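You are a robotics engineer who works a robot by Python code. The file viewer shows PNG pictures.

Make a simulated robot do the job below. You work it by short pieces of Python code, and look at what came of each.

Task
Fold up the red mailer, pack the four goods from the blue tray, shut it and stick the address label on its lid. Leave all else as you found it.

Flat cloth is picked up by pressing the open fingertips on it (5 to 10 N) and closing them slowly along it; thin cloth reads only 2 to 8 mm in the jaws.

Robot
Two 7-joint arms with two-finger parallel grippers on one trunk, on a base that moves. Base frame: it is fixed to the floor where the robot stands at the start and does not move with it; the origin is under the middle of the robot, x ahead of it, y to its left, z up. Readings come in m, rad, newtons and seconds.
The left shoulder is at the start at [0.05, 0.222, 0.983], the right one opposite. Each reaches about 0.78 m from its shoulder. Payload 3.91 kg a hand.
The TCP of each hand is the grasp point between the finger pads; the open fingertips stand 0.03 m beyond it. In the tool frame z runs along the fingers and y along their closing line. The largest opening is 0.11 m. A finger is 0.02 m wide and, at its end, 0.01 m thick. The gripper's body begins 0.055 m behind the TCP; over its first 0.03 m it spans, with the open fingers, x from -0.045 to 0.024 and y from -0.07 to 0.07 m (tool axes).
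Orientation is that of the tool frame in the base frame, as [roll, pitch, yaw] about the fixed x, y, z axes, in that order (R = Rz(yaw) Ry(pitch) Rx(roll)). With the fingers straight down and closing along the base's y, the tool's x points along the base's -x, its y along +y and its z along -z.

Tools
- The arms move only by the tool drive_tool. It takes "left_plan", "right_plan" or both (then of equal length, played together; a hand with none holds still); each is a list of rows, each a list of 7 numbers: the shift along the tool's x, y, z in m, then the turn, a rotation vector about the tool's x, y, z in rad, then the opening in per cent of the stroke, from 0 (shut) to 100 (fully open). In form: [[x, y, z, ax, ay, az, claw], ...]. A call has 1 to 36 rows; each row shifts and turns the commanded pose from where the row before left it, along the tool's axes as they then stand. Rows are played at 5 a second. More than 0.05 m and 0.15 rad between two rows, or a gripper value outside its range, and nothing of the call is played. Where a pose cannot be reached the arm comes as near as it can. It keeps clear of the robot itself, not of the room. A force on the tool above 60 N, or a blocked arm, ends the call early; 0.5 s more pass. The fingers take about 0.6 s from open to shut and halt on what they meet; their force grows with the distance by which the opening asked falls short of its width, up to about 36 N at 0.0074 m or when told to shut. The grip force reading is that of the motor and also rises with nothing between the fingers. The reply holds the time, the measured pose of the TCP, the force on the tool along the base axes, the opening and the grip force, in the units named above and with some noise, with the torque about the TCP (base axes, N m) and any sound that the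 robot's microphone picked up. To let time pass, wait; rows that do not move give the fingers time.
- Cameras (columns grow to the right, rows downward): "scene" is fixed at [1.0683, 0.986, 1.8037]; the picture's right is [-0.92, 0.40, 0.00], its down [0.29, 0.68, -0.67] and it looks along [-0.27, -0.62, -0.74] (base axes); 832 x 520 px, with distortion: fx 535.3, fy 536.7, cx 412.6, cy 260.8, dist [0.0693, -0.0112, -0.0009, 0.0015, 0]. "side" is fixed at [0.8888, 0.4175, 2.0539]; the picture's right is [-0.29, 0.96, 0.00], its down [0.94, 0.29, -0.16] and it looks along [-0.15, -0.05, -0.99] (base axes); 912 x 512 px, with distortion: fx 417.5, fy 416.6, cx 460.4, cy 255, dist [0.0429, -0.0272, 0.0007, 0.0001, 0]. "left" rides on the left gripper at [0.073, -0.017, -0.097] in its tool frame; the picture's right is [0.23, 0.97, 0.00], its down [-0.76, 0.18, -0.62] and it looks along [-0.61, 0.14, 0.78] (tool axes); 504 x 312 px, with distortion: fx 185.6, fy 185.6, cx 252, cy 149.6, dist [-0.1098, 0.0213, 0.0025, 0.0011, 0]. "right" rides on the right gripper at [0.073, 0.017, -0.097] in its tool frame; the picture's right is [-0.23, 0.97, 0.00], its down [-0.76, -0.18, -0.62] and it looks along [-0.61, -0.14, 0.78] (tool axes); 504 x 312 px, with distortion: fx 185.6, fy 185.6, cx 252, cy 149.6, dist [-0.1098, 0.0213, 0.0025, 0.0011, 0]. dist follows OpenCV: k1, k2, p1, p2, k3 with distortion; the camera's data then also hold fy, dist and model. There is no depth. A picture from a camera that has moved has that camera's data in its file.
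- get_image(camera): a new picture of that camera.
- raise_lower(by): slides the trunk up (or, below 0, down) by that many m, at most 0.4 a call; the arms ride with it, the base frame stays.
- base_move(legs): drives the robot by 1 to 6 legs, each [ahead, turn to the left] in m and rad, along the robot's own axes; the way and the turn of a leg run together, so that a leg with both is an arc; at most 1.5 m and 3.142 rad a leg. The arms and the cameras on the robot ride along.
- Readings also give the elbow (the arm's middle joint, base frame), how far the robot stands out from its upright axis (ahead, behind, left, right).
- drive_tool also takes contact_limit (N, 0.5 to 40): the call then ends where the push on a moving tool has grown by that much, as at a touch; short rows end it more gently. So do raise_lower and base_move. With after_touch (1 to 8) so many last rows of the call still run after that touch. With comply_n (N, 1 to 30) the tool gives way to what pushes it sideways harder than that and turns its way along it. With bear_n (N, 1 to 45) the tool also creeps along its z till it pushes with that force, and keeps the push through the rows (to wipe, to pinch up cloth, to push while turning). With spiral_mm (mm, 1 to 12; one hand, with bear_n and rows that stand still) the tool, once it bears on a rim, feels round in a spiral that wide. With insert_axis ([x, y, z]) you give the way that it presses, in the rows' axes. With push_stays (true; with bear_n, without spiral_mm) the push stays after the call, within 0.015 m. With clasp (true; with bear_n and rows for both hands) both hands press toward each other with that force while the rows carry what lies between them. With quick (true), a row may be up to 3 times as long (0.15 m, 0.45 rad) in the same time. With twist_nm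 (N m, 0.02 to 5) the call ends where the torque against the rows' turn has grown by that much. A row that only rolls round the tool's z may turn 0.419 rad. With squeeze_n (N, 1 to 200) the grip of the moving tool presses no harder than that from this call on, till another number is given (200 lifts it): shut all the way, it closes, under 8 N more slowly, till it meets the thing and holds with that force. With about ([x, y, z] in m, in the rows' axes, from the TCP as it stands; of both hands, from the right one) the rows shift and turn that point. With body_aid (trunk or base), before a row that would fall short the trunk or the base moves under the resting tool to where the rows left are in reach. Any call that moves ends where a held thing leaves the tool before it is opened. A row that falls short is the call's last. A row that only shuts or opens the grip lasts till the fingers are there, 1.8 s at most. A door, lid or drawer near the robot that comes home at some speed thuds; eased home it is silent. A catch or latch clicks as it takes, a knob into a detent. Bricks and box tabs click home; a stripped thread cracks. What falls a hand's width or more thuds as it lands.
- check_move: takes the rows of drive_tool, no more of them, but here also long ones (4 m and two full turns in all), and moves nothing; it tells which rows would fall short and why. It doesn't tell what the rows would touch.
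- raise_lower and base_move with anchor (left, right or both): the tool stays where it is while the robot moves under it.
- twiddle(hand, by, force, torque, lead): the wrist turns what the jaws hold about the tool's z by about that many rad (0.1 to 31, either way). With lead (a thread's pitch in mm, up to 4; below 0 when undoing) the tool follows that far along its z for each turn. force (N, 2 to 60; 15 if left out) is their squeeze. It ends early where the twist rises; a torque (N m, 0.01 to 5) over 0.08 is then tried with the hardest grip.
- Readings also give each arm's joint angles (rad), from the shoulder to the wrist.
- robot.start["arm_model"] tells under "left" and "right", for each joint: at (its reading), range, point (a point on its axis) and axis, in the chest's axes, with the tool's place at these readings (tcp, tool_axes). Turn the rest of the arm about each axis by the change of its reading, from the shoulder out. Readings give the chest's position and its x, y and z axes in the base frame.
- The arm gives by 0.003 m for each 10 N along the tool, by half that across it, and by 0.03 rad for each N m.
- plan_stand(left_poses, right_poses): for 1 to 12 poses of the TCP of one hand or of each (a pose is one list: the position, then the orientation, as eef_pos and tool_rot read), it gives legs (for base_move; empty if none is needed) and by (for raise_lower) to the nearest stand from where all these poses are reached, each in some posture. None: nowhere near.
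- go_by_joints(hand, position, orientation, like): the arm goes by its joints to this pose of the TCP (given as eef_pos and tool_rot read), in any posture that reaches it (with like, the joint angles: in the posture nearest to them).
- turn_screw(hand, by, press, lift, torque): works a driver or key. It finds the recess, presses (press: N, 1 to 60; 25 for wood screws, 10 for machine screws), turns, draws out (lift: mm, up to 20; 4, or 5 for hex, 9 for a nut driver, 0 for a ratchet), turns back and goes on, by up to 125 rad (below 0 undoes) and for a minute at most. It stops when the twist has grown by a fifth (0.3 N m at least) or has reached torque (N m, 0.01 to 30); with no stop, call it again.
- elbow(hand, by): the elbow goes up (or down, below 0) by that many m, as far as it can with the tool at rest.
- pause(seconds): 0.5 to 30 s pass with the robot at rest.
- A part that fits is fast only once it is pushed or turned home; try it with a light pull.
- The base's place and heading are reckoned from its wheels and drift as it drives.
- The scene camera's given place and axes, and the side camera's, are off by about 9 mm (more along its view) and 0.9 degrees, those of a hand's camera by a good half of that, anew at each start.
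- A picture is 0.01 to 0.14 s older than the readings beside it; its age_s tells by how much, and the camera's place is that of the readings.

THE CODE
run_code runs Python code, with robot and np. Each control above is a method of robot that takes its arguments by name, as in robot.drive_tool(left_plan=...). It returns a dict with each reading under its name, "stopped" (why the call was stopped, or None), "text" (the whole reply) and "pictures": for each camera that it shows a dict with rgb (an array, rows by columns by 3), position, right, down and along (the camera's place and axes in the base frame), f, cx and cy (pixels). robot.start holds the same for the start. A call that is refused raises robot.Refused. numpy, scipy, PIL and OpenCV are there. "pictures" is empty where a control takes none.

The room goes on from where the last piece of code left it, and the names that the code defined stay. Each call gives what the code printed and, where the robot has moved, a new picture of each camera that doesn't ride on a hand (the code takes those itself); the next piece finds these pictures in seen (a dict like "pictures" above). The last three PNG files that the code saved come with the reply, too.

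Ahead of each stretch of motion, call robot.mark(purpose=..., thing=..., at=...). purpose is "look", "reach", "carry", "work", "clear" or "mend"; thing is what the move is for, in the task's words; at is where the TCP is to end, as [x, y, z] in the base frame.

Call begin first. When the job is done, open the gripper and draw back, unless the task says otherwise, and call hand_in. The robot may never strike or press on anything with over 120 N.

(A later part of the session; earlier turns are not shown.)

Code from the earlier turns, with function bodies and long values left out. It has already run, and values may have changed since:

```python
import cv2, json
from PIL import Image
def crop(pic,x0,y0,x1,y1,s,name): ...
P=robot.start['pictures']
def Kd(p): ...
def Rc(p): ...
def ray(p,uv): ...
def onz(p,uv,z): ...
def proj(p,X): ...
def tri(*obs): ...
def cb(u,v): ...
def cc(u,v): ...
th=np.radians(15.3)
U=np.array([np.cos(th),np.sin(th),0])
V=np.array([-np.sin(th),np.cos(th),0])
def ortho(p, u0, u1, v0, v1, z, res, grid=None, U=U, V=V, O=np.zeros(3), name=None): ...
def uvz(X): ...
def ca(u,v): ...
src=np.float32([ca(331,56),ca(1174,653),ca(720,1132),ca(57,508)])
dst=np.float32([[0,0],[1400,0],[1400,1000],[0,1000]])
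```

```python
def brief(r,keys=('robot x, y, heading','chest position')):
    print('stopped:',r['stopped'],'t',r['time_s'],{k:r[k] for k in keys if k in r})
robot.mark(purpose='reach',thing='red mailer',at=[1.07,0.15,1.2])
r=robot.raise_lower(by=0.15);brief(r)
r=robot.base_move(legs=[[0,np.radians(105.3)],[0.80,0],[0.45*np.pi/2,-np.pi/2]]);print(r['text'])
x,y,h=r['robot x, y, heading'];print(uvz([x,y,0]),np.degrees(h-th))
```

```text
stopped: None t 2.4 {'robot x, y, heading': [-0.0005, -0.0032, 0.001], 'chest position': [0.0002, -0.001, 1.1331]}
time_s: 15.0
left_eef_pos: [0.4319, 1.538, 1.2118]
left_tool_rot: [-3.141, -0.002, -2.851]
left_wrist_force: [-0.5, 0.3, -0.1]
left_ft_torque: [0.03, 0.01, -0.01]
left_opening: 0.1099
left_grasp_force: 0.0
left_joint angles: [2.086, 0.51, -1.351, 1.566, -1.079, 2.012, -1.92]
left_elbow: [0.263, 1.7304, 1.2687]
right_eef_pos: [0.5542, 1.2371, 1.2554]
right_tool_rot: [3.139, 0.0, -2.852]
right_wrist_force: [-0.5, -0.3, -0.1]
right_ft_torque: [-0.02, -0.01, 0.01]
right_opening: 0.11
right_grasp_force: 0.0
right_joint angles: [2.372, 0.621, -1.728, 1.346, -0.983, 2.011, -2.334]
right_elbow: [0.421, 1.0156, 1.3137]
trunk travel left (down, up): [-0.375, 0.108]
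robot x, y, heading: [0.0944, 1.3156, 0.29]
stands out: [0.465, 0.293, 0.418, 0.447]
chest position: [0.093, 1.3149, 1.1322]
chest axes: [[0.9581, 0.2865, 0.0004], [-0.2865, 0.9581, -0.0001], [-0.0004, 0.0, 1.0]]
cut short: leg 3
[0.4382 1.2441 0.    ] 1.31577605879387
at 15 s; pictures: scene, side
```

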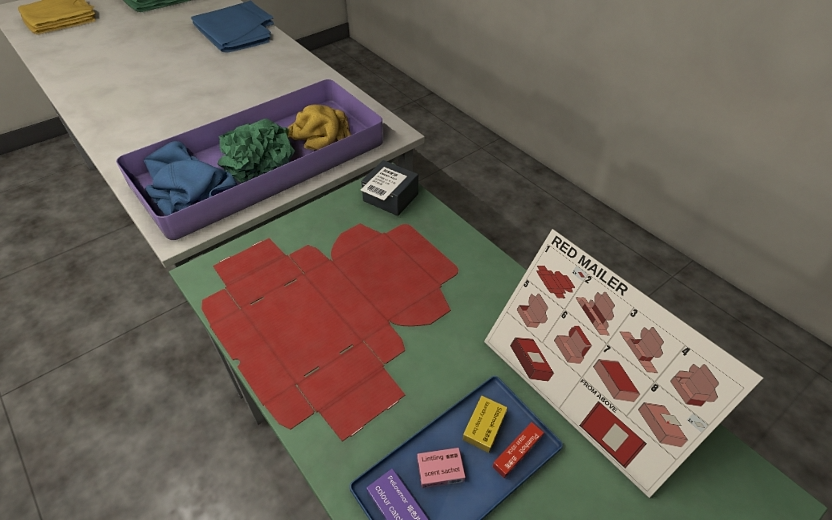

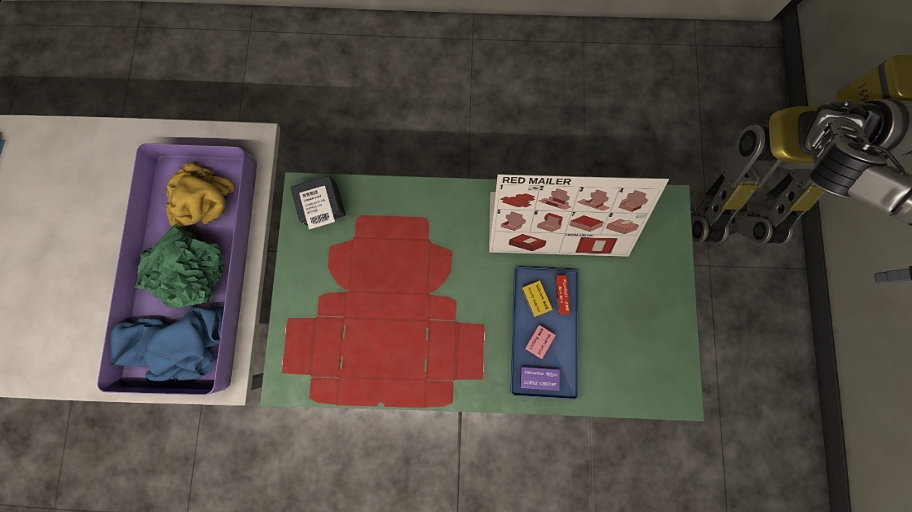

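```python
print({k:v for k,v in r.items() if k not in('pictures','text') and not k.startswith(('left','right'))})
from scipy.spatial.transform import Rotation as Rot
def Rof(r,h): return Rot.from_euler('xyz',r[h+'_tool_rot']).as_matrix()
def pof(r,h): return np.array(r[h+'_eef_pos'])
def img(c): return robot.get_image(camera=c)['pictures'][c]
p=seen['side'];im=p['rgb'].copy()
for s in(-1,1):
    q=proj(p,pof(r,'right')+Rof(r,'right')@np.array([0,s*0.06,0.03]))[0];print(q);cv2.circle(im,tuple(np.round(q).astype(int)),1,(255,0,0),-1)
q=proj(p,r['right_elbow'])[0];cv2.circle(im,tuple(np.round(q).astype(int)),2,(255,0,0),-1)
crop({'rgb':im},660,40,912,320,4,'a.png')
im=np.vstack([img('left')['rgb'],img('right')['rgb']]);Image.fromarray(im).resize((756,936),Image.BICUBIC).save('b.png')
```

```text
{'stopped': None, 'time_s': 15.0, 'trunk travel left (down, up)': [-0.375, 0.108], 'robot x, y, heading': [0.0944, 1.3156, 0.29], 'stands out': [0.465, 0.293, 0.418, 0.447], 'chest position': [0.093, 1.3149, 1.1322], 'chest axes': [[0.9581, 0.2865, 0.0004], [-0.2865, 0.9581, -0.0001], [-0.0004, 0.0, 1.0]], 'cut short': 'leg 3'}
[880.0076 281.0747]
[938.81   281.4749]
at 15 s; pictures: a.png, b.png
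```

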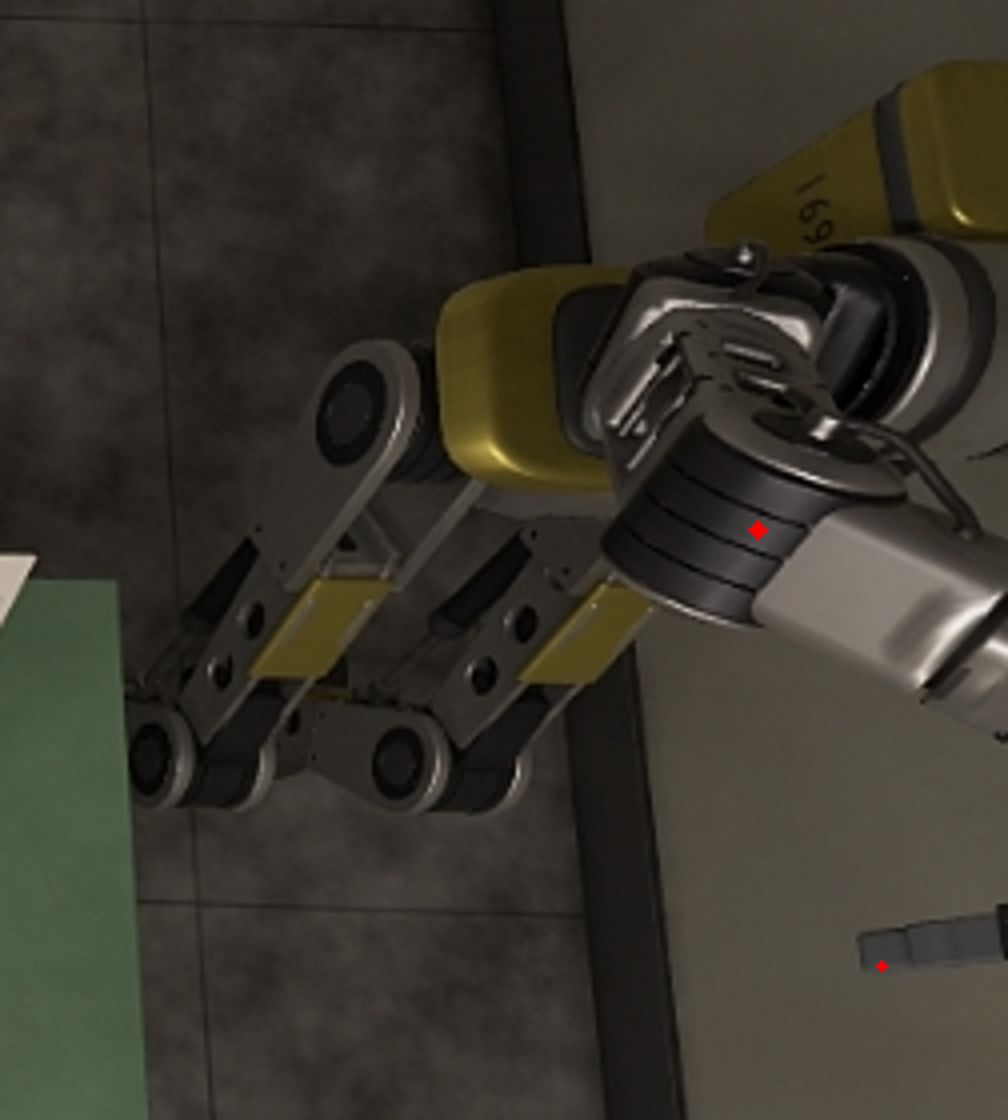

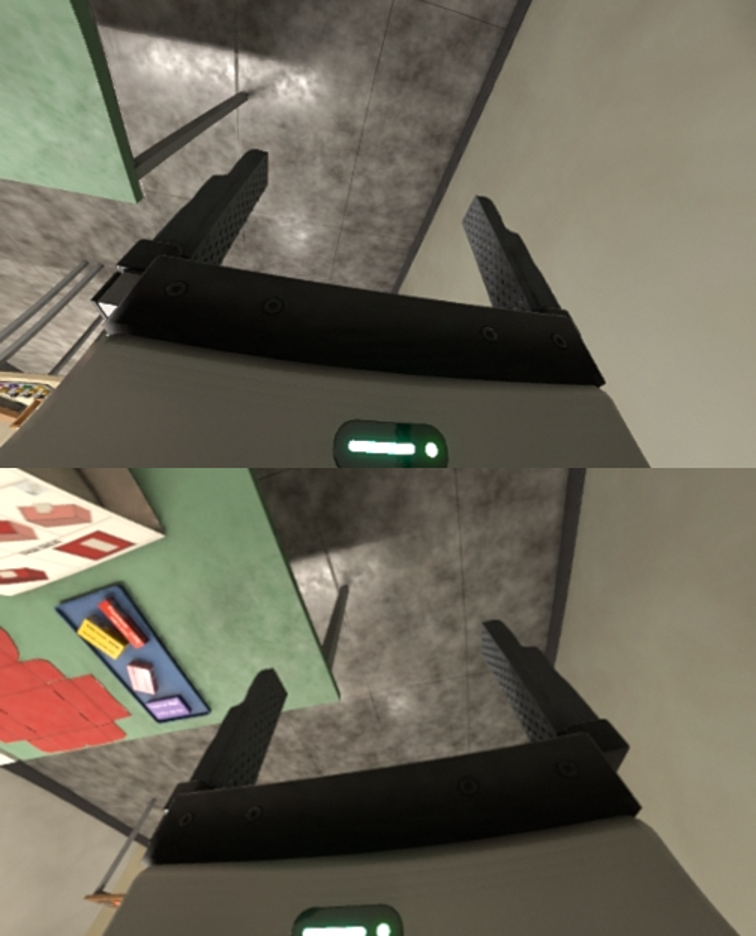

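```python
r=robot.base_move(legs=[[0.90,-np.radians(1.3)],[0.45*np.pi/2,-np.pi/2],[0.55,0],[0.28*np.pi/2,-np.pi/2]]);print(r['text'])
x,y,h=r['robot x, y, heading'];print(uvz([x,y,0]),np.degrees(h-th))
HL=img('left');HR=img('right')
im=np.vstack([HL['rgb'],HR['rgb']]);Image.fromarray(im).resize((1008,1248),Image.BICUBIC).save('b.png')
```

```text
time_s: 30.2
left_eef_pos: [1.2453, 0.1594, 1.2102]
left_tool_rot: [-3.14, 0.002, 0.376]
left_wrist_force: [0.2, -0.9, 0.2]
left_ft_torque: [0.0, 0.02, 0.0]
left_opening: 0.1099
left_grasp_force: 0.0
left_joint angles: [2.086, 0.51, -1.349, 1.566, -1.079, 2.012, -1.92]
left_elbow: [1.4285, -0.0203, 1.2691]
right_eef_pos: [1.0972, 0.4468, 1.2555]
right_tool_rot: [3.141, 0.002, 0.376]
right_wrist_force: [-0.7, 0.4, 0.9]
right_ft_torque: [0.01, -0.01, -0.01]
right_opening: 0.11
right_grasp_force: 0.1
right_joint angles: [2.37, 0.621, -1.724, 1.346, -0.984, 2.012, -2.334]
right_elbow: [1.2098, 0.6772, 1.3123]
trunk travel left (down, up): [-0.375, 0.108]
robot x, y, heading: [1.5608, 0.4093, -2.767]
stands out: [0.466, 0.293, 0.418, 0.446]
chest position: [1.5618, 0.4097, 1.1329]
chest axes: [[-0.9294, -0.369, 0.0003], [0.369, -0.9294, -0.0001], [0.0003, 0.0001, 1.0]]
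cut short: leg 2, 4
[ 1.6135 -0.0171  0.    ] -173.83742191269877
at 30 s; pictures: scene, side, b.png
```

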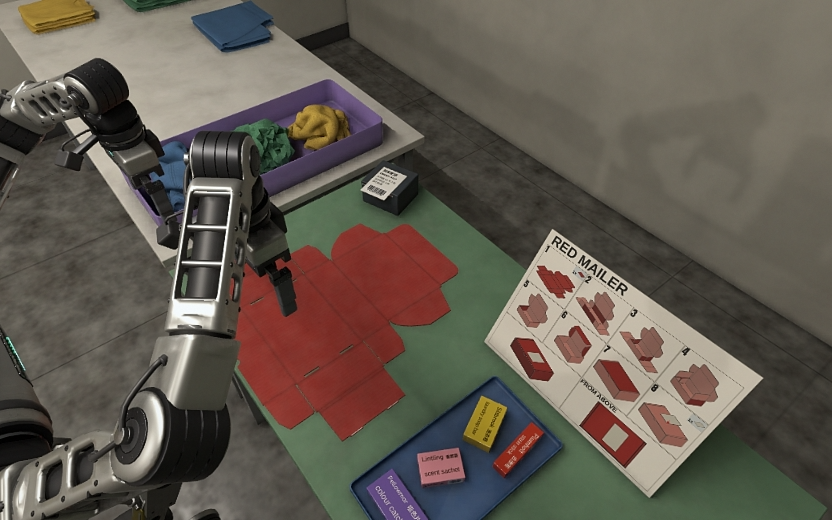

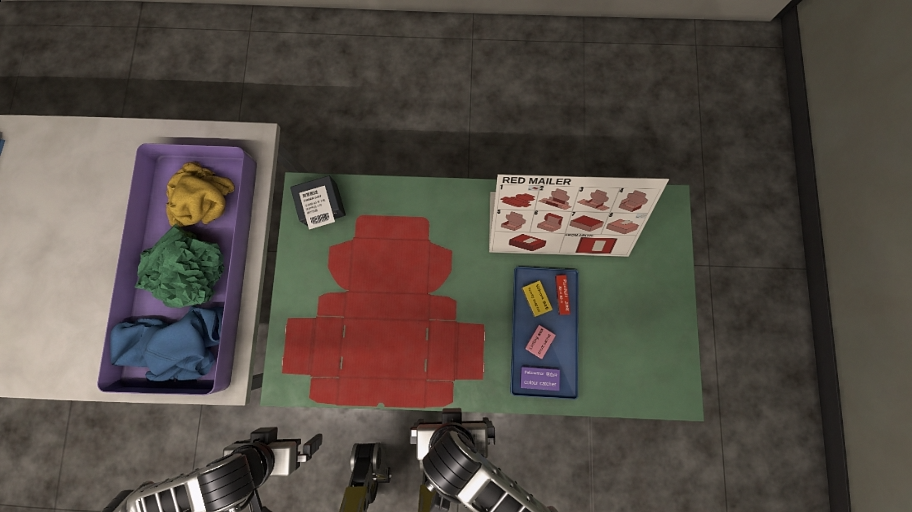

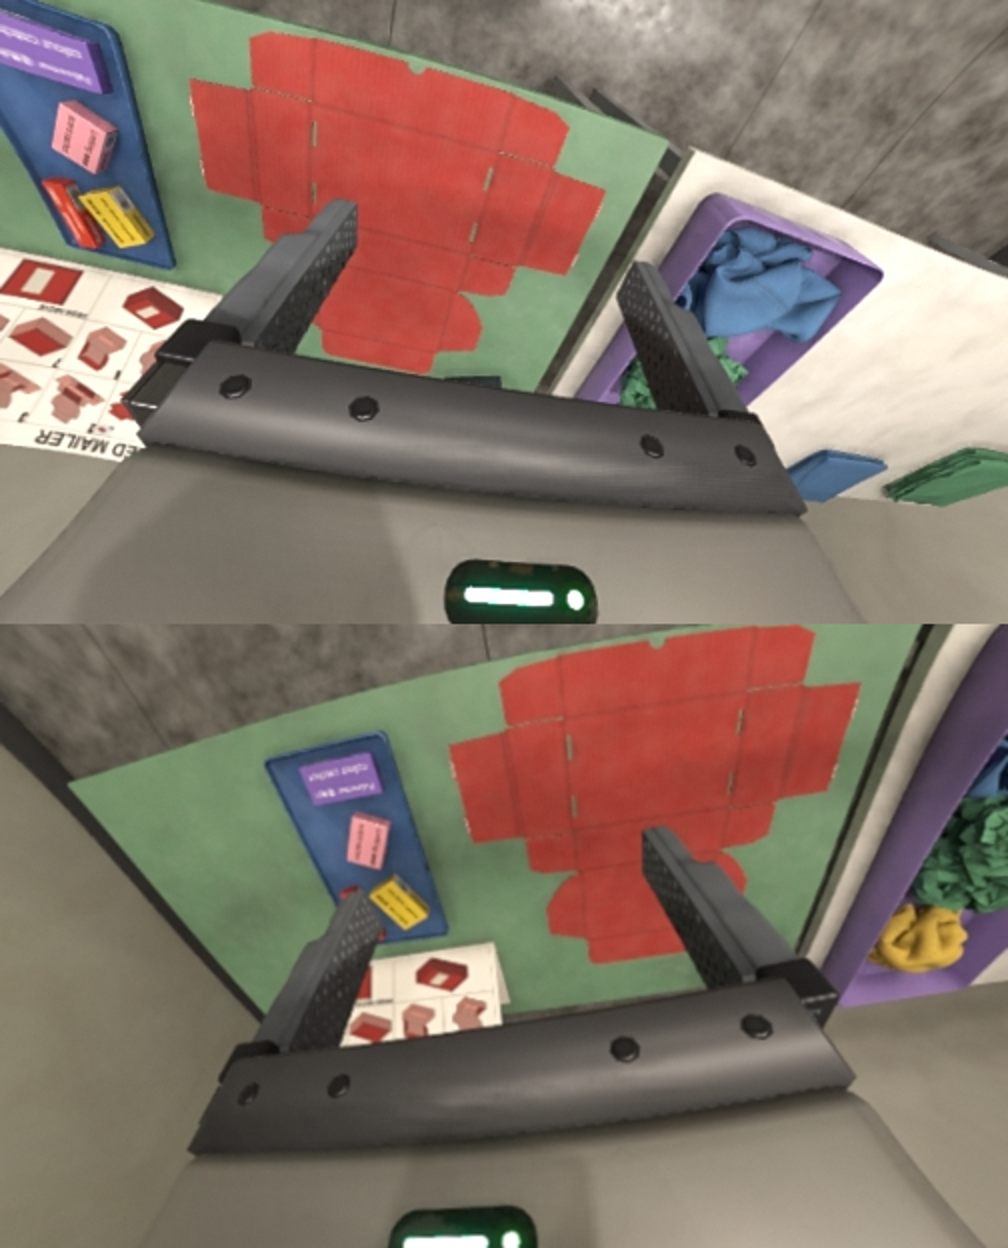

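```python
a=ortho(HL,0.6,1.35,-0.5,0.6,0.808,0.0012,0.05)
b=ortho(HR,0.6,1.35,-0.5,0.6,0.808,0.0012,0.05)
Image.fromarray(np.vstack([a,b])).save('a.png')
```

```text
at 30 s; pictures: a.png
```

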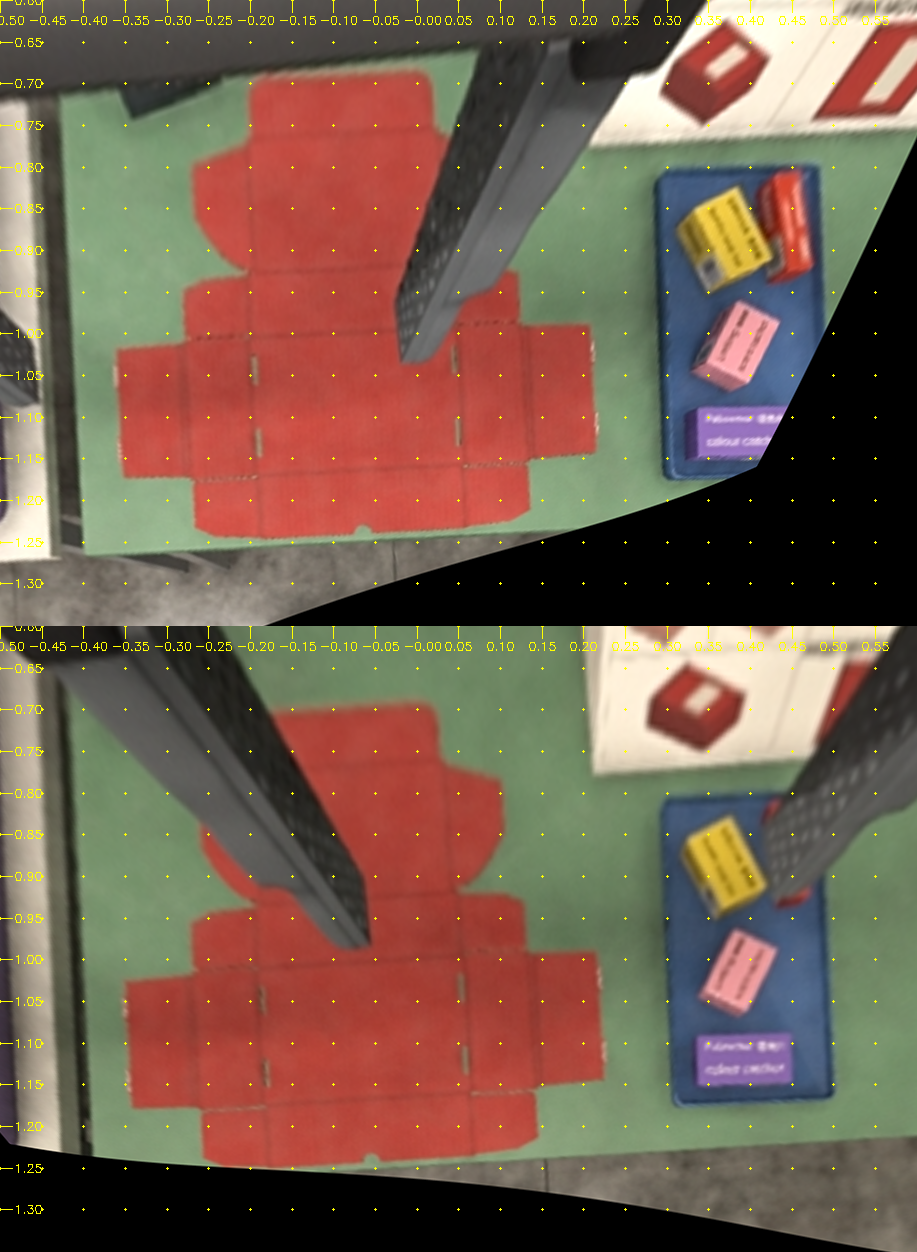

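```python
r=robot.base_move(legs=[[0.147,-np.radians(2.9)]]);print(r['text'])
x,y,h=r['robot x, y, heading'];print(uvz([x,y,0]),np.degrees(h-th))
HL2=img('left');HR2=img('right')
im=np.vstack([HL2['rgb'],HR2['rgb']]);Image.fromarray(im).resize((1008,1248),Image.BICUBIC).save('b.png')
```

```text
time_s: 31.9
left_eef_pos: [1.0902, 0.124, 1.2112]
left_tool_rot: [3.14, -0.001, 0.324]
left_wrist_force: [0.8, 0.5, -0.3]
left_ft_torque: [0.0, -0.05, 0.02]
left_opening: 0.1099
left_grasp_force: 0.0
left_joint angles: [2.086, 0.51, -1.349, 1.566, -1.079, 2.012, -1.92]
left_elbow: [1.2656, -0.0666, 1.2695]
right_eef_pos: [0.9583, 0.4194, 1.2556]
right_tool_rot: [-3.14, -0.001, 0.322]
right_wrist_force: [-0.4, -0.5, 0.1]
right_ft_torque: [0.0, -0.04, -0.04]
right_opening: 0.11
right_grasp_force: 0.0
right_joint angles: [2.37, 0.621, -1.726, 1.346, -0.986, 2.012, -2.334]
right_elbow: [1.0828, 0.6456, 1.3149]
trunk travel left (down, up): [-0.375, 0.108]
robot x, y, heading: [1.4221, 0.3584, -2.814]
stands out: [0.466, 0.293, 0.418, 0.447]
chest position: [1.4195, 0.3573, 1.132]
chest axes: [[-0.9479, -0.3185, -0.0002], [0.3185, -0.9479, 0.0], [-0.0002, 0.0, 1.0]]
[ 1.4663 -0.0296  0.    ] -176.5303235498137
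at 32 s; pictures: scene, side, b.png
```

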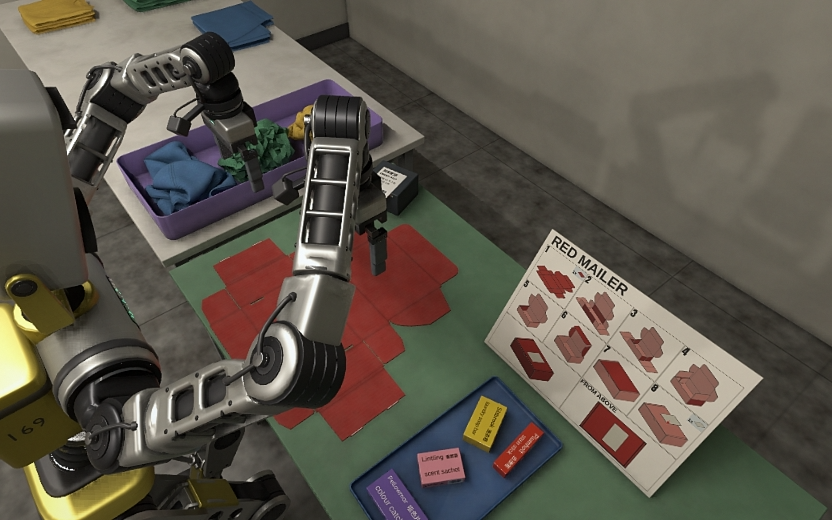

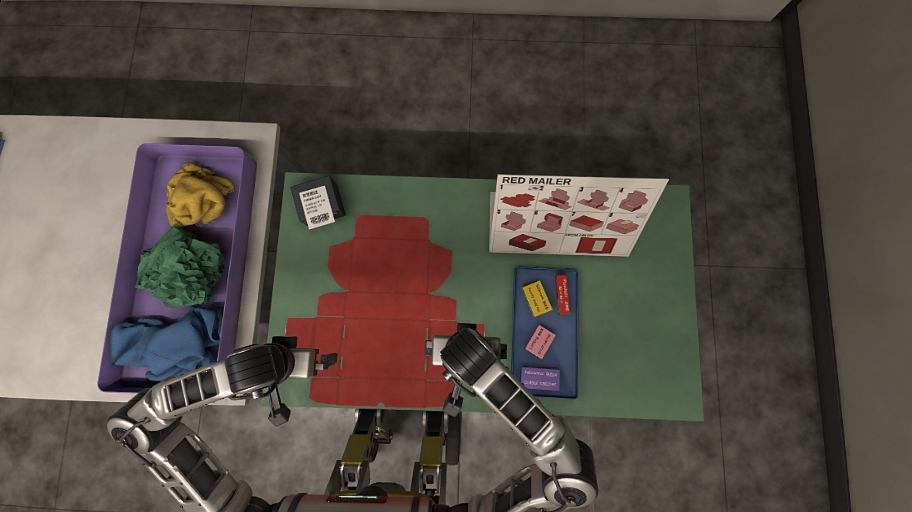

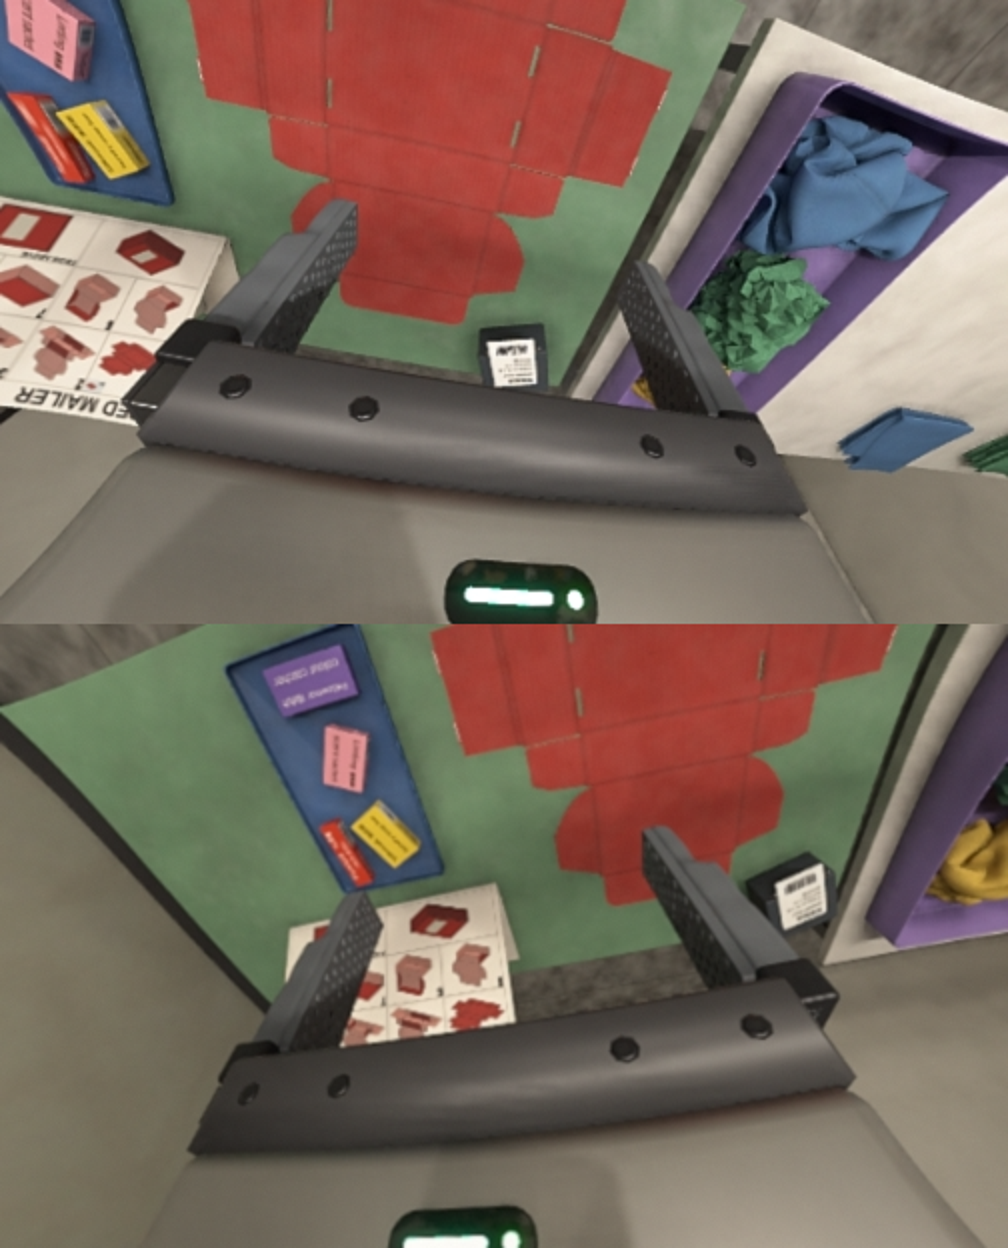

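```python
r_stand=r
S0=dict(P['side']);C0=dict(P['scene'])
a=ortho(S0,0.93,1.23,-0.36,-0.02,0.808,0.00027,0.02,name='a.png')
b=ortho(S0,0.64,0.98,-0.28,0.02,0.808,0.00027,0.02,name='b.png')
```

```text
at 32 s; pictures: a.png, b.png
```

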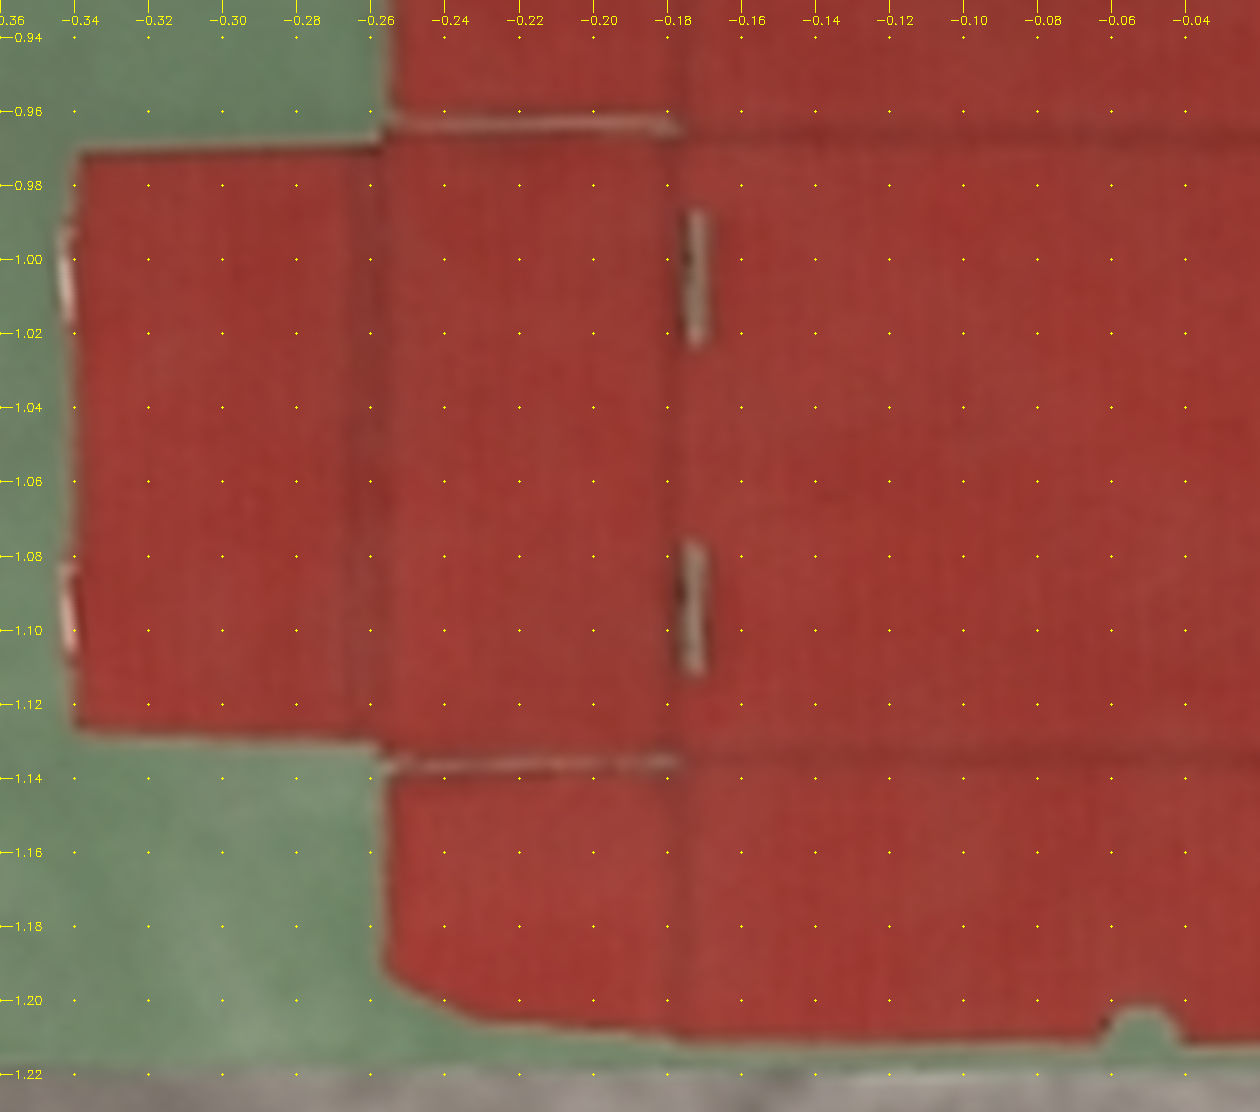

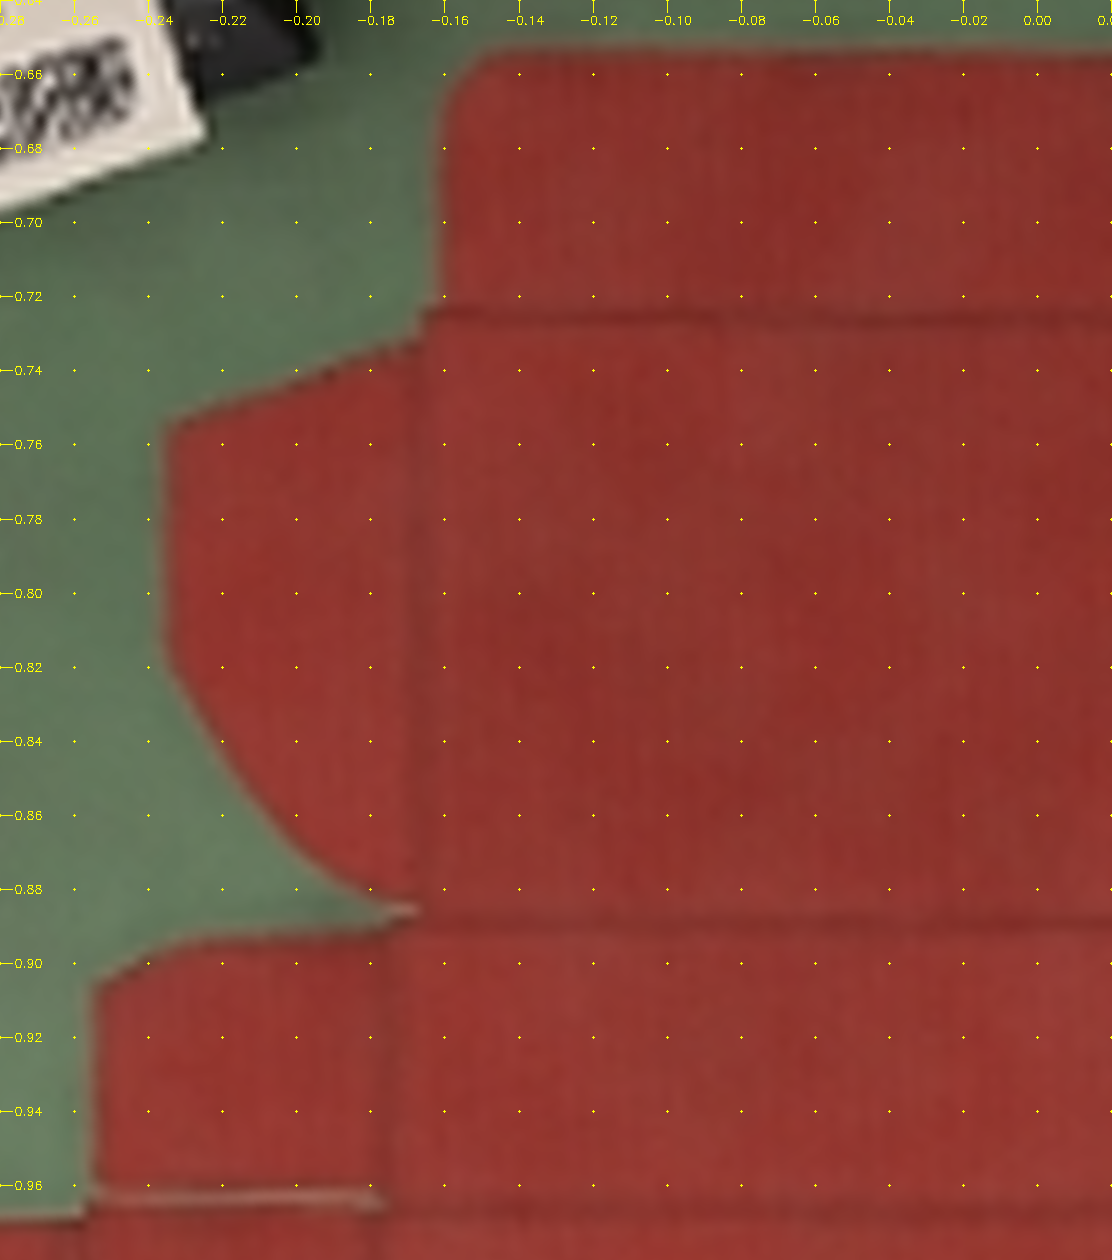

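```python
from scipy.optimize import least_squares
from scipy.ndimage import map_coordinates
# straight outline pieces of the left half: (p0,p1,outward normal)
def segs():
    S=[((-.1615,.02),(-.1615,.12),(-1,0)),((-.1595,.135),(-.1555,.178),(-1,.09)),((-.138,.2055),(-.092,.2055),(0,1)),
       ((-.0795,.22),(-.078,.283),(-1,.02)),((-.024,.289),(.024,.289),(0,1)),((.0795,.22),(.078,.283),(1,.02)),
       ((.092,.2055),(.138,.2055),(0,1)),((.1585,.152),(.1565,.178),(1,.09)),((.238,.185),(.291,.185),(0,1)),
       ((.316,.126),(.299,.178),(1,.33)),((.333,.111),(.378,.111),(0,1)),((.3965,0.003),(.3965,.09),(1,0))]
    out=[]
    for i,(a,b,n) in enumerate(S):
        a,b,n=map(np.array,(a,b,n));n=n/np.linalg.norm(n)
        for s in(1,-1):
            for t in np.linspace(0,1,max(3,int(np.linalg.norm(b-a)/.006))):
                q=a+t*(b-a);out.append((i,q[0],s*q[1],n[0],s*n[1]))
    return np.array(out)
SG=segs()
def T4(R,p): T=np.eye(4);T[:3,:3]=R;T[:3,3]=p;return T
def camT(p): 
    u,_,vt=np.linalg.svd(Rc(p));return T4(u@vt,p['position'])
def withT(p,T):
    q=dict(p);q['position']=T[:3,3];q['right'],q['down'],q['along']=T[:3,0],T[:3,1],T[:3,2];return q
def dT(v): return T4(Rot.from_rotvec(v[3:6]).as_matrix(),v[:3])
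def planar(x,y,z,a): return T4(Rot.from_euler('z',a).as_matrix(),[x,y,z])
def edges(p,pts,nrm,w=4):
    a=proj(p,pts);b=proj(p,pts+nrm*.002);out=[]
    # image normal perpendicular to the edge direction
    tan=np.cross([0,0,1],nrm);c=proj(p,pts+tan*.002)
    f=p['rgb'].astype(float);g=(f[...,0]-f[...,1])/(f.sum(2)+10);H,W=g.shape
    s=np.linspace(-w,w,8*w+1)
    for i in range(len(pts)):
        t=c[i]-a[i];t/=np.linalg.norm(t);n=np.array([-t[1],t[0]]);n*=np.sign(n@(b[i]-a[i]))
        q=a[i]+s[:,None]*n
        if q.min()<1 or q[:,0].max()>W-2 or q[:,1].max()>H-2: continue
        d=f[...,0]-f[...,1]
        v=map_coordinates(d,[q[:,1],q[:,0]],order=1);gg=map_coordinates(g,[q[:,1],q[:,0]],order=1)
        if gg[0]<.2 or gg[-1]>-.06: continue
        m=(v[:3].mean()+v[-3:].mean())/2;k=np.argmax(v<m)
        if k==0: continue
        ss=s[k-1]+(s[1]-s[0])*(v[k-1]-m)/(v[k-1]-v[k]);out.append((i,*(a[i]+ss*n),*n))
    return np.array(out)
# views: (picture, kind, stand index)
views=[(S0,'side',-1),(C0,'scene',-1),(HL,'left',0),(HR,'right',0),(HL2,'left',1),(HR2,'right',1)]
o0=1.0505*U-0.0508*V;o1=1.083*U-0.067*V
def unpack(x):
    return dict(z=x[0],b0=x[1:4],b1=x[4:7],b2=x[7:10],side=x[10:16],scene=x[16:22],left=x[22:28],right=x[28:34],off=x[34:46],sc=x[46])
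def camW(view,q):
    p,k,s=view
    if s<0: B=planar(o0[0]+q['b0'][0],o0[1]+q['b0'][1],q['z'],th+np.pi+q['b0'][2])
    else:
        b=q['b2']+(q['b1'] if s==0 else 0);B=planar(o1[0]+b[0],o1[1]+b[1],q['z'],th+np.pi+np.radians(3.3)+b[2])
    return withT(p,np.linalg.inv(B)@camT(p)@dT(q[k]))
def mpts(q):
    n=np.c_[SG[:,3:5],np.zeros(len(SG))];return np.c_[SG[:,1:3]*(1+q['sc']),np.zeros(len(SG))]+n*q['off'][SG[:,0].astype(int)][:,None],n
sig=np.r_[.02,[.05]*3,[.003,.003,.005],[.05]*3,([.005,.005,.008]+[.009]*3)*2,([.003]*3+[.005]*3)*2,[.001]*12,.02]
x=np.zeros(47);x[0]=.808
for it,w in enumerate([8,6,4,3,3]):
    q=unpack(x);pts,n=mpts(q);E=[edges(camW(v,q),pts,n,w) for v in views]
    def res(x):
        q=unpack(x);pts,n=mpts(q);R=[]
        for v,e in zip(views,E):
            a=proj(camW(v,q),pts[e[:,0].astype(int)]);R.append(((a-e[:,1:3])*e[:,3:5]).sum(1)/.5)
        x0=np.zeros(47);x0[0]=.808
        return np.r_[np.concatenate(R),(x-x0)/sig]
    s=least_squares(res,x,loss='soft_l1',x_scale=sig);x=s.x
    print([len(e) for e in E],np.sqrt(np.mean(s.fun[:-47]**2))*.5)
for k,v in unpack(x).items(): print(k,v)
cov=np.linalg.inv(s.jac.T@s.jac);print(np.sqrt(np.diag(cov))[[0,7,8,9,46]])
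```

```text
[85, 165, 101, 101, 107, 92] 0.33120059865869755
[81, 175, 106, 95, 109, 96] 0.1627960753166183
[90, 193, 115, 105, 120, 98] 0.1567494521791992
[81, 203, 105, 77, 106, 82] 0.12514358943781914
[79, 203, 104, 71, 105, 79] 0.12066853105576505
z 0.7987211750434985
b0 [-0.0051  0.0065  0.0012]
b1 [ 0.0006 -0.0007  0.0008]
b2 [-0.0041 -0.0048 -0.0055]
side [ 0.0014 -0.0009  0.0034  0.0019  0.0049 -0.0053]
scene [-0.0019 -0.0033 -0.0099 -0.0096  0.0035 -0.0024]
left [-0.0008 -0.0018  0.0001  0.0011  0.0015 -0.0004]
right [ 0.0012  0.0008  0.0002 -0.0008  0.0018  0.0115]
off [-0.0001 -0.0001 -0.0009  0.0008 -0.0002  0.0008 -0.001  -0.0006  0.0006 -0.0004  0.0014  0.0012]
sc 0.0015299771241636163
[0.0053 0.0025 0.0027 0.0043 0.0083]
at 32 s; pictures: none, as the robot has not moved
```

```python
CAL=unpack(x)
BW=planar(o1[0]+CAL['b2'][0],o1[1]+CAL['b2'][1],CAL['z'],th+np.pi+np.radians(3.3)+CAL['b2'][2]);WB=np.linalg.inv(BW)
FIX={'side':camT(camW(views[0],CAL)),'scene':camT(camW(views[1],CAL))}
def cam(c,n=1):
    ps=[img(c) for _ in range(n)];p=dict(ps[-1]);p['raw']=camT(p)
    if n>1: p['rgb']=np.mean([q['rgb'].astype(float) for q in ps],0).round().astype('u1')
    return withT(p,FIX[c] if c in FIX else WB@p['raw']@dT(CAL[c]))
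def poseW(r,h): return WB@T4(Rof(r,h),pof(r,h))
def toB(p): return [round(float(v),4) for v in (BW@np.r_[p,1])[:3]]
def forceW(r,h): return WB[:3,:3]@np.array(r[h+'_wrist_force'])
def torqW(r,h): return WB[:3,:3]@np.array(r[h+'_ft_torque'])
def Rz_(a): return Rot.from_euler('z',a,degrees=True).as_matrix()
def Ry_(a): return Rot.from_euler('y',a,degrees=True).as_matrix()
def Rx_(a): return Rot.from_euler('x',a,degrees=True).as_matrix()
def down(az): return Rz_(az)@np.diag([1.,-1,-1])   # fingers down, tool x (camera side) at azimuth az
def at(p,R,pt=(0,0,0)): return T4(R,np.array(p,float)-R@np.array(pt,float))  # pose that puts tool point pt at p
for h in('left','right'): print(h,poseW(r,h)[:3,3],poseW(r,h)[:3,0])
print('chest',(WB@np.r_[r['chest position'],1])[:3], WB[:3,:3]@np.array(r['chest axes'][0]))
hl=cam('left',6);hr=cam('right',6)
ims=[]
for p,h in((hl,'left'),(hr,'right')):
    T=poseW(r,h);big=cv2.resize(p['rgb'],None,fx=8,fy=8,interpolation=cv2.INTER_CUBIC);big=np.clip((big/255.)**.6*255,0,255).astype('u1')
    row=[]
    for sy in(-1,1):
        pts=np.array([[sx*.01,sy*yy,.03,1] for sx in(-1,1) for yy in(.055,.065)])@T.T
        q=(proj(p,pts[:,:3])+.5)*8-.5
        for a in q: cv2.circle(big,tuple(a.round().astype(int)),3,(255,255,0),-1)
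        c=q.mean(0).astype(int);row.append(big[c[1]-120:c[1]+380,c[0]-300:c[0]+300])
    ims.append(np.hstack(row))
Image.fromarray(np.vstack(ims)).save('a.png')
```

```text
left [-0.0014  0.0977  0.4125] [-1.     -0.0048  0.001 ]
right [ 0.0312 -0.2241  0.4569] [-1.     -0.0028  0.001 ]
chest [-0.3873 -0.0205  0.3333] [ 1.      0.005  -0.0002]
at 32 s; pictures: a.png
```

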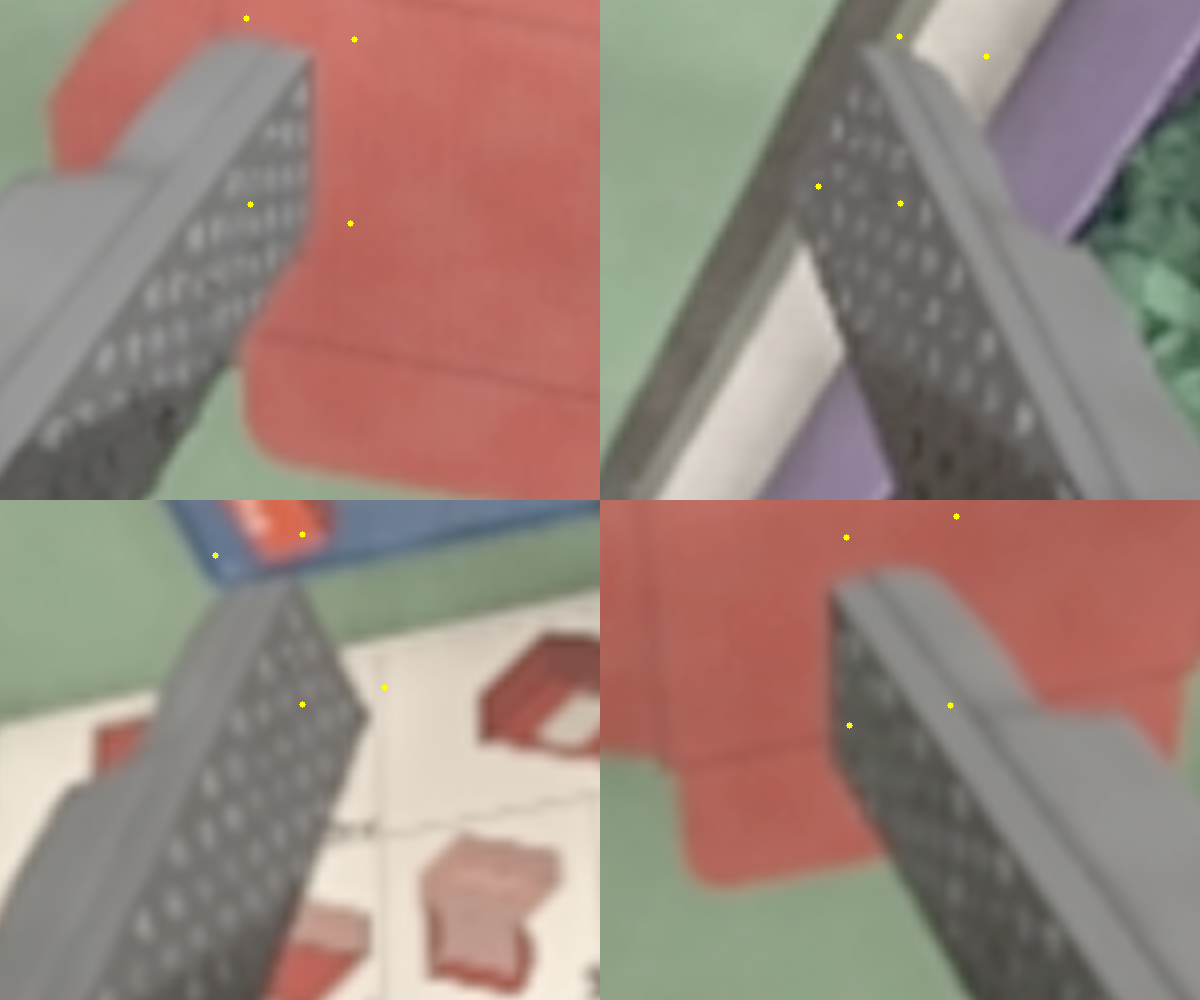

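```python
tipobs={}
offs={'left':[(-39,14),(-38,19),(-36,6),(-29,17)],'right':[(-9,43),(-16,29),(-18,49),(-19,33)]}
TIPS=np.array([[.01,-.055,.03],[-.01,-.055,.03],[.01,.055,.03],[-.01,.055,.03]])
MOUNT={}
for p,h in((hl,'left'),(hr,'right')):
    T=poseW(r,h);q=proj(p,TIPS@T[:3,:3].T+T[:3,3]);tipobs[h]=q+np.array(offs[h])/8
    MOUNT[h]=np.linalg.inv(T4(Rof(r,h),pof(r,h)))@p['raw'];print(h,MOUNT[h][:3,3])
def bundle(x,ws=(5,3,3),zmeas=None):
    for w in ws:
        q=unpack(x);pts,n=mpts(q);E=[edges(camW(v,q),pts,n,w) for v in views]
        def res(x):
            q=unpack(x);pts,n=mpts(q);R=[]
            for v,e in zip(views,E):
                if len(e)==0: continue
                a=proj(camW(v,q),pts[e[:,0].astype(int)]);R.append(((a-e[:,1:3])*e[:,3:5]).sum(1)/.6)
            for h,p in(('left',hl),('right',hr)):
                R.append((proj(withT(p,MOUNT[h]@dT(q[h])),TIPS)-tipobs[h]).ravel()/.5)
            if zmeas: R.append([(q['z']-zmeas)/.0005])
            x0=np.zeros(47);x0[0]=.808
            return np.r_[np.concatenate(R),(x-x0)/sig]
        s=least_squares(res,x,loss='soft_l1',x_scale=sig);x=s.x
    print([len(e) for e in E],np.sqrt(np.mean(s.fun[:-47]**2))*.6, s.fun[-64:-47].round(1))
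    for k,v in unpack(x).items(): print(k,v)
    cov=np.linalg.inv(s.jac.T@s.jac);print('sd',np.sqrt(np.diag(cov))[[0,7,8,9,46]])
    return x
def setcal(x):
    global CAL,BW,WB,FIX
    CAL=unpack(x)
    BW=planar(o1[0]+CAL['b2'][0],o1[1]+CAL['b2'][1],CAL['z'],th+np.pi+np.radians(3.3)+CAL['b2'][2]);WB=np.linalg.inv(BW)
    FIX={'side':camT(camW(views[0],CAL)),'scene':camT(camW(views[1],CAL))}
xc=bundle(x);setcal(xc)

# ---------- motion helpers (all poses in the work frame)
from scipy.spatial.transform import Slerp
from scipy.interpolate import PchipInterpolator
LAST=r_stand
OPEN={'left':.11,'right':.11}
def cur(h): return poseW(LAST,h)
def dense(T0,o0_,wps,step=.035,rstep=.14,n=None,smooth=True):
    # wps: list of (T, opening or None). returns poses and openings along a smooth path
    Ts=[T0]+[w[0] for w in wps];os_=[o0_]
    for w in wps: os_.append(os_[-1] if w[1] is None else w[1])
    d=[0]
    for i,(a,b) in enumerate(zip(Ts,Ts[1:])):
        st=wps[i][2] if len(wps[i])>2 else step
        d.append(d[-1]+max(np.linalg.norm(b[:3,3]-a[:3,3])/st,Rot.from_matrix(a[:3,:3].T@b[:3,:3]).magnitude()/rstep,1e-3))
    d=np.array(d);N=n or max(1,int(np.ceil(d[-1])));s=np.linspace(0,d[-1],N+1)[1:]
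    Pp=np.array([T[:3,3] for T in Ts])
    pos=PchipInterpolator(d,Pp)(s) if smooth else np.stack([np.interp(s,d,Pp[:,k]) for k in range(3)],1)
    R=Slerp(d,Rot.from_matrix([T[:3,:3] for T in Ts]))(np.clip(s,0,d[-1])).as_matrix()
    return [(T4(R[i],pos[i]),float(np.interp(s[i],d,os_))) for i in range(N)]
def rows(T0,seq):
    out=[];T=T0
    for Tn,o in seq:
        D=np.linalg.inv(T)@Tn;out.append([*map(float,D[:3,3]),*map(float,Rot.from_matrix(D[:3,:3]).as_rotvec()),float(np.clip(o/.11*100,0,100))]);T=Tn
    return out
def show(r,hs=('left','right')):
    print('t',r['time_s'],'stopped:',r['stopped'],{k:v for k,v in r.items() if not k.startswith(('left_','right_')) and k not in('pictures','text','time_s','stopped','trunk travel left (down, up)','robot x, y, heading','stands out','chest position','chest axes')})
    for h in hs:
        T=poseW(r,h);print(' ',h,'p',T[:3,3],'z',T[:3,2].round(3),'F',forceW(r,h).round(1),'M',torqW(r,h).round(2),'op',r[h+'_opening'],r[h+'_grasp_force'],'q',np.round(r[h+'_joint angles'],2),{k:v for k,v in r.items() if k.startswith(h+'_') and k[len(h)+1:] not in('eef_pos','tool_rot','wrist_force','ft_torque','opening','grasp_force','joint angles','elbow')} or '')
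def plans(left=None,right=None,step=.035,rstep=.14,n=None,smooth=True,raw=False,start=None):
    W={h:w for h,w in(('left',left),('right',right)) if w};st={h:(start or {}).get(h,cur(h)) for h in W}
    if raw: sq=W
    else:
        N=n or max(len(dense(st[h],OPEN[h],w,step,rstep,None,smooth)) for h,w in W.items())
        while True:
            sq={h:dense(st[h],OPEN[h],w,step,rstep,N,smooth) for h,w in W.items()}
            A=np.vstack([rows(st[h],sq[h]) for h in W])
            if np.linalg.norm(A[:,:3],axis=1).max()<.049 and np.linalg.norm(A[:,3:6],axis=1).max()<.149: break
            N+=1
    return {h+'_plan':rows(st[h],sq[h]) for h in W},sq
CMD={}
def go(left=None,right=None,step=.035,rstep=.14,n=None,smooth=True,raw=False,start=None,quiet=False,**kw):
    global LAST
    pl,sq=plans(left,right,step,rstep,n,smooth,raw,start)
    N=len(next(iter(pl.values())))
    for i in range(0,N,36):
        r=robot.drive_tool(**{k:v[i:i+36] for k,v in pl.items()},**kw);LAST=r
        if r['stopped']: break
    for h in sq: OPEN[h]=sq[h][-1][1];CMD[h]=sq[h][-1][0]
    if not quiet:
        show(r,list(sq))
        for h in sq: print('   err',h,(cur(h)[:3,3]-CMD[h][:3,3])*1000,'mm',round(np.degrees(Rot.from_matrix(cur(h)[:3,:3]@CMD[h][:3,:3].T).magnitude()),2),'deg; rows',N)
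    return r
def chk(left=None,right=None,**kw):
    pl,sq=plans(left,right,**kw);N=len(next(iter(pl.values())))
    if N>36: pl,sq=plans(None if not left else [sq['left'][i] for i in np.linspace(0,N-1,36).astype(int)],None if not right else [sq['right'][i] for i in np.linspace(0,N-1,36).astype(int)],raw=True)
    c=robot.check_move(**pl);print(N,'rows:',c['text']);return c
def mark(purpose,thing,T): robot.mark(purpose=purpose,thing=thing,at=toB(T[:3,3] if np.ndim(T)==2 else T))
RL=down(180);RR=down(90)
hold0=at([0.02,0.08,0.012],RL,(0,0,.03))
pre=at([-0.1615-0.006,-0.10,0.05],RR,(0,-.045,.03))
print(RR[:,1])
chk(left=[(hold0,.07)],right=[(pre,.09)]);
```

```text
left [ 0.0729 -0.0171 -0.098 ]
right [ 0.0738  0.015  -0.0956]
[81, 203, 104, 72, 103, 79] 0.15421366252486077 [ 0.3 -0.3  0.6  0.4 -0.9  0.6  1.7 -0.6 -1.1 -0.7 -1.2  1.2  1.4 -0.4 -1.9  0.2  1.2]
z 0.7967008847613568
b0 [-0.005   0.0049  0.0011]
b1 [ 0.0005 -0.0004  0.0008]
b2 [-0.0009 -0.0067 -0.0066]
side [ 0.0012 -0.001   0.0042  0.0021  0.0041 -0.0051]
scene [-0.0018 -0.0025 -0.0086 -0.0091  0.0031 -0.002 ]
left [ 0.003  -0.003   0.0004  0.0026  0.0004  0.0008]
right [ 0.0028 -0.003  -0.0007 -0.0012  0.0016  0.0126]
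off [-0.0001 -0.0002 -0.0008  0.0008 -0.0001  0.0008 -0.001  -0.0006  0.0007 -0.0005  0.0014  0.0011]
sc 0.0026661469280011385
sd [0.0034 0.001  0.0012 0.0029 0.006 ]
[ 1. -0.  0.]
13 rows: every row is in reach
at 32 s; pictures: scene, side
```

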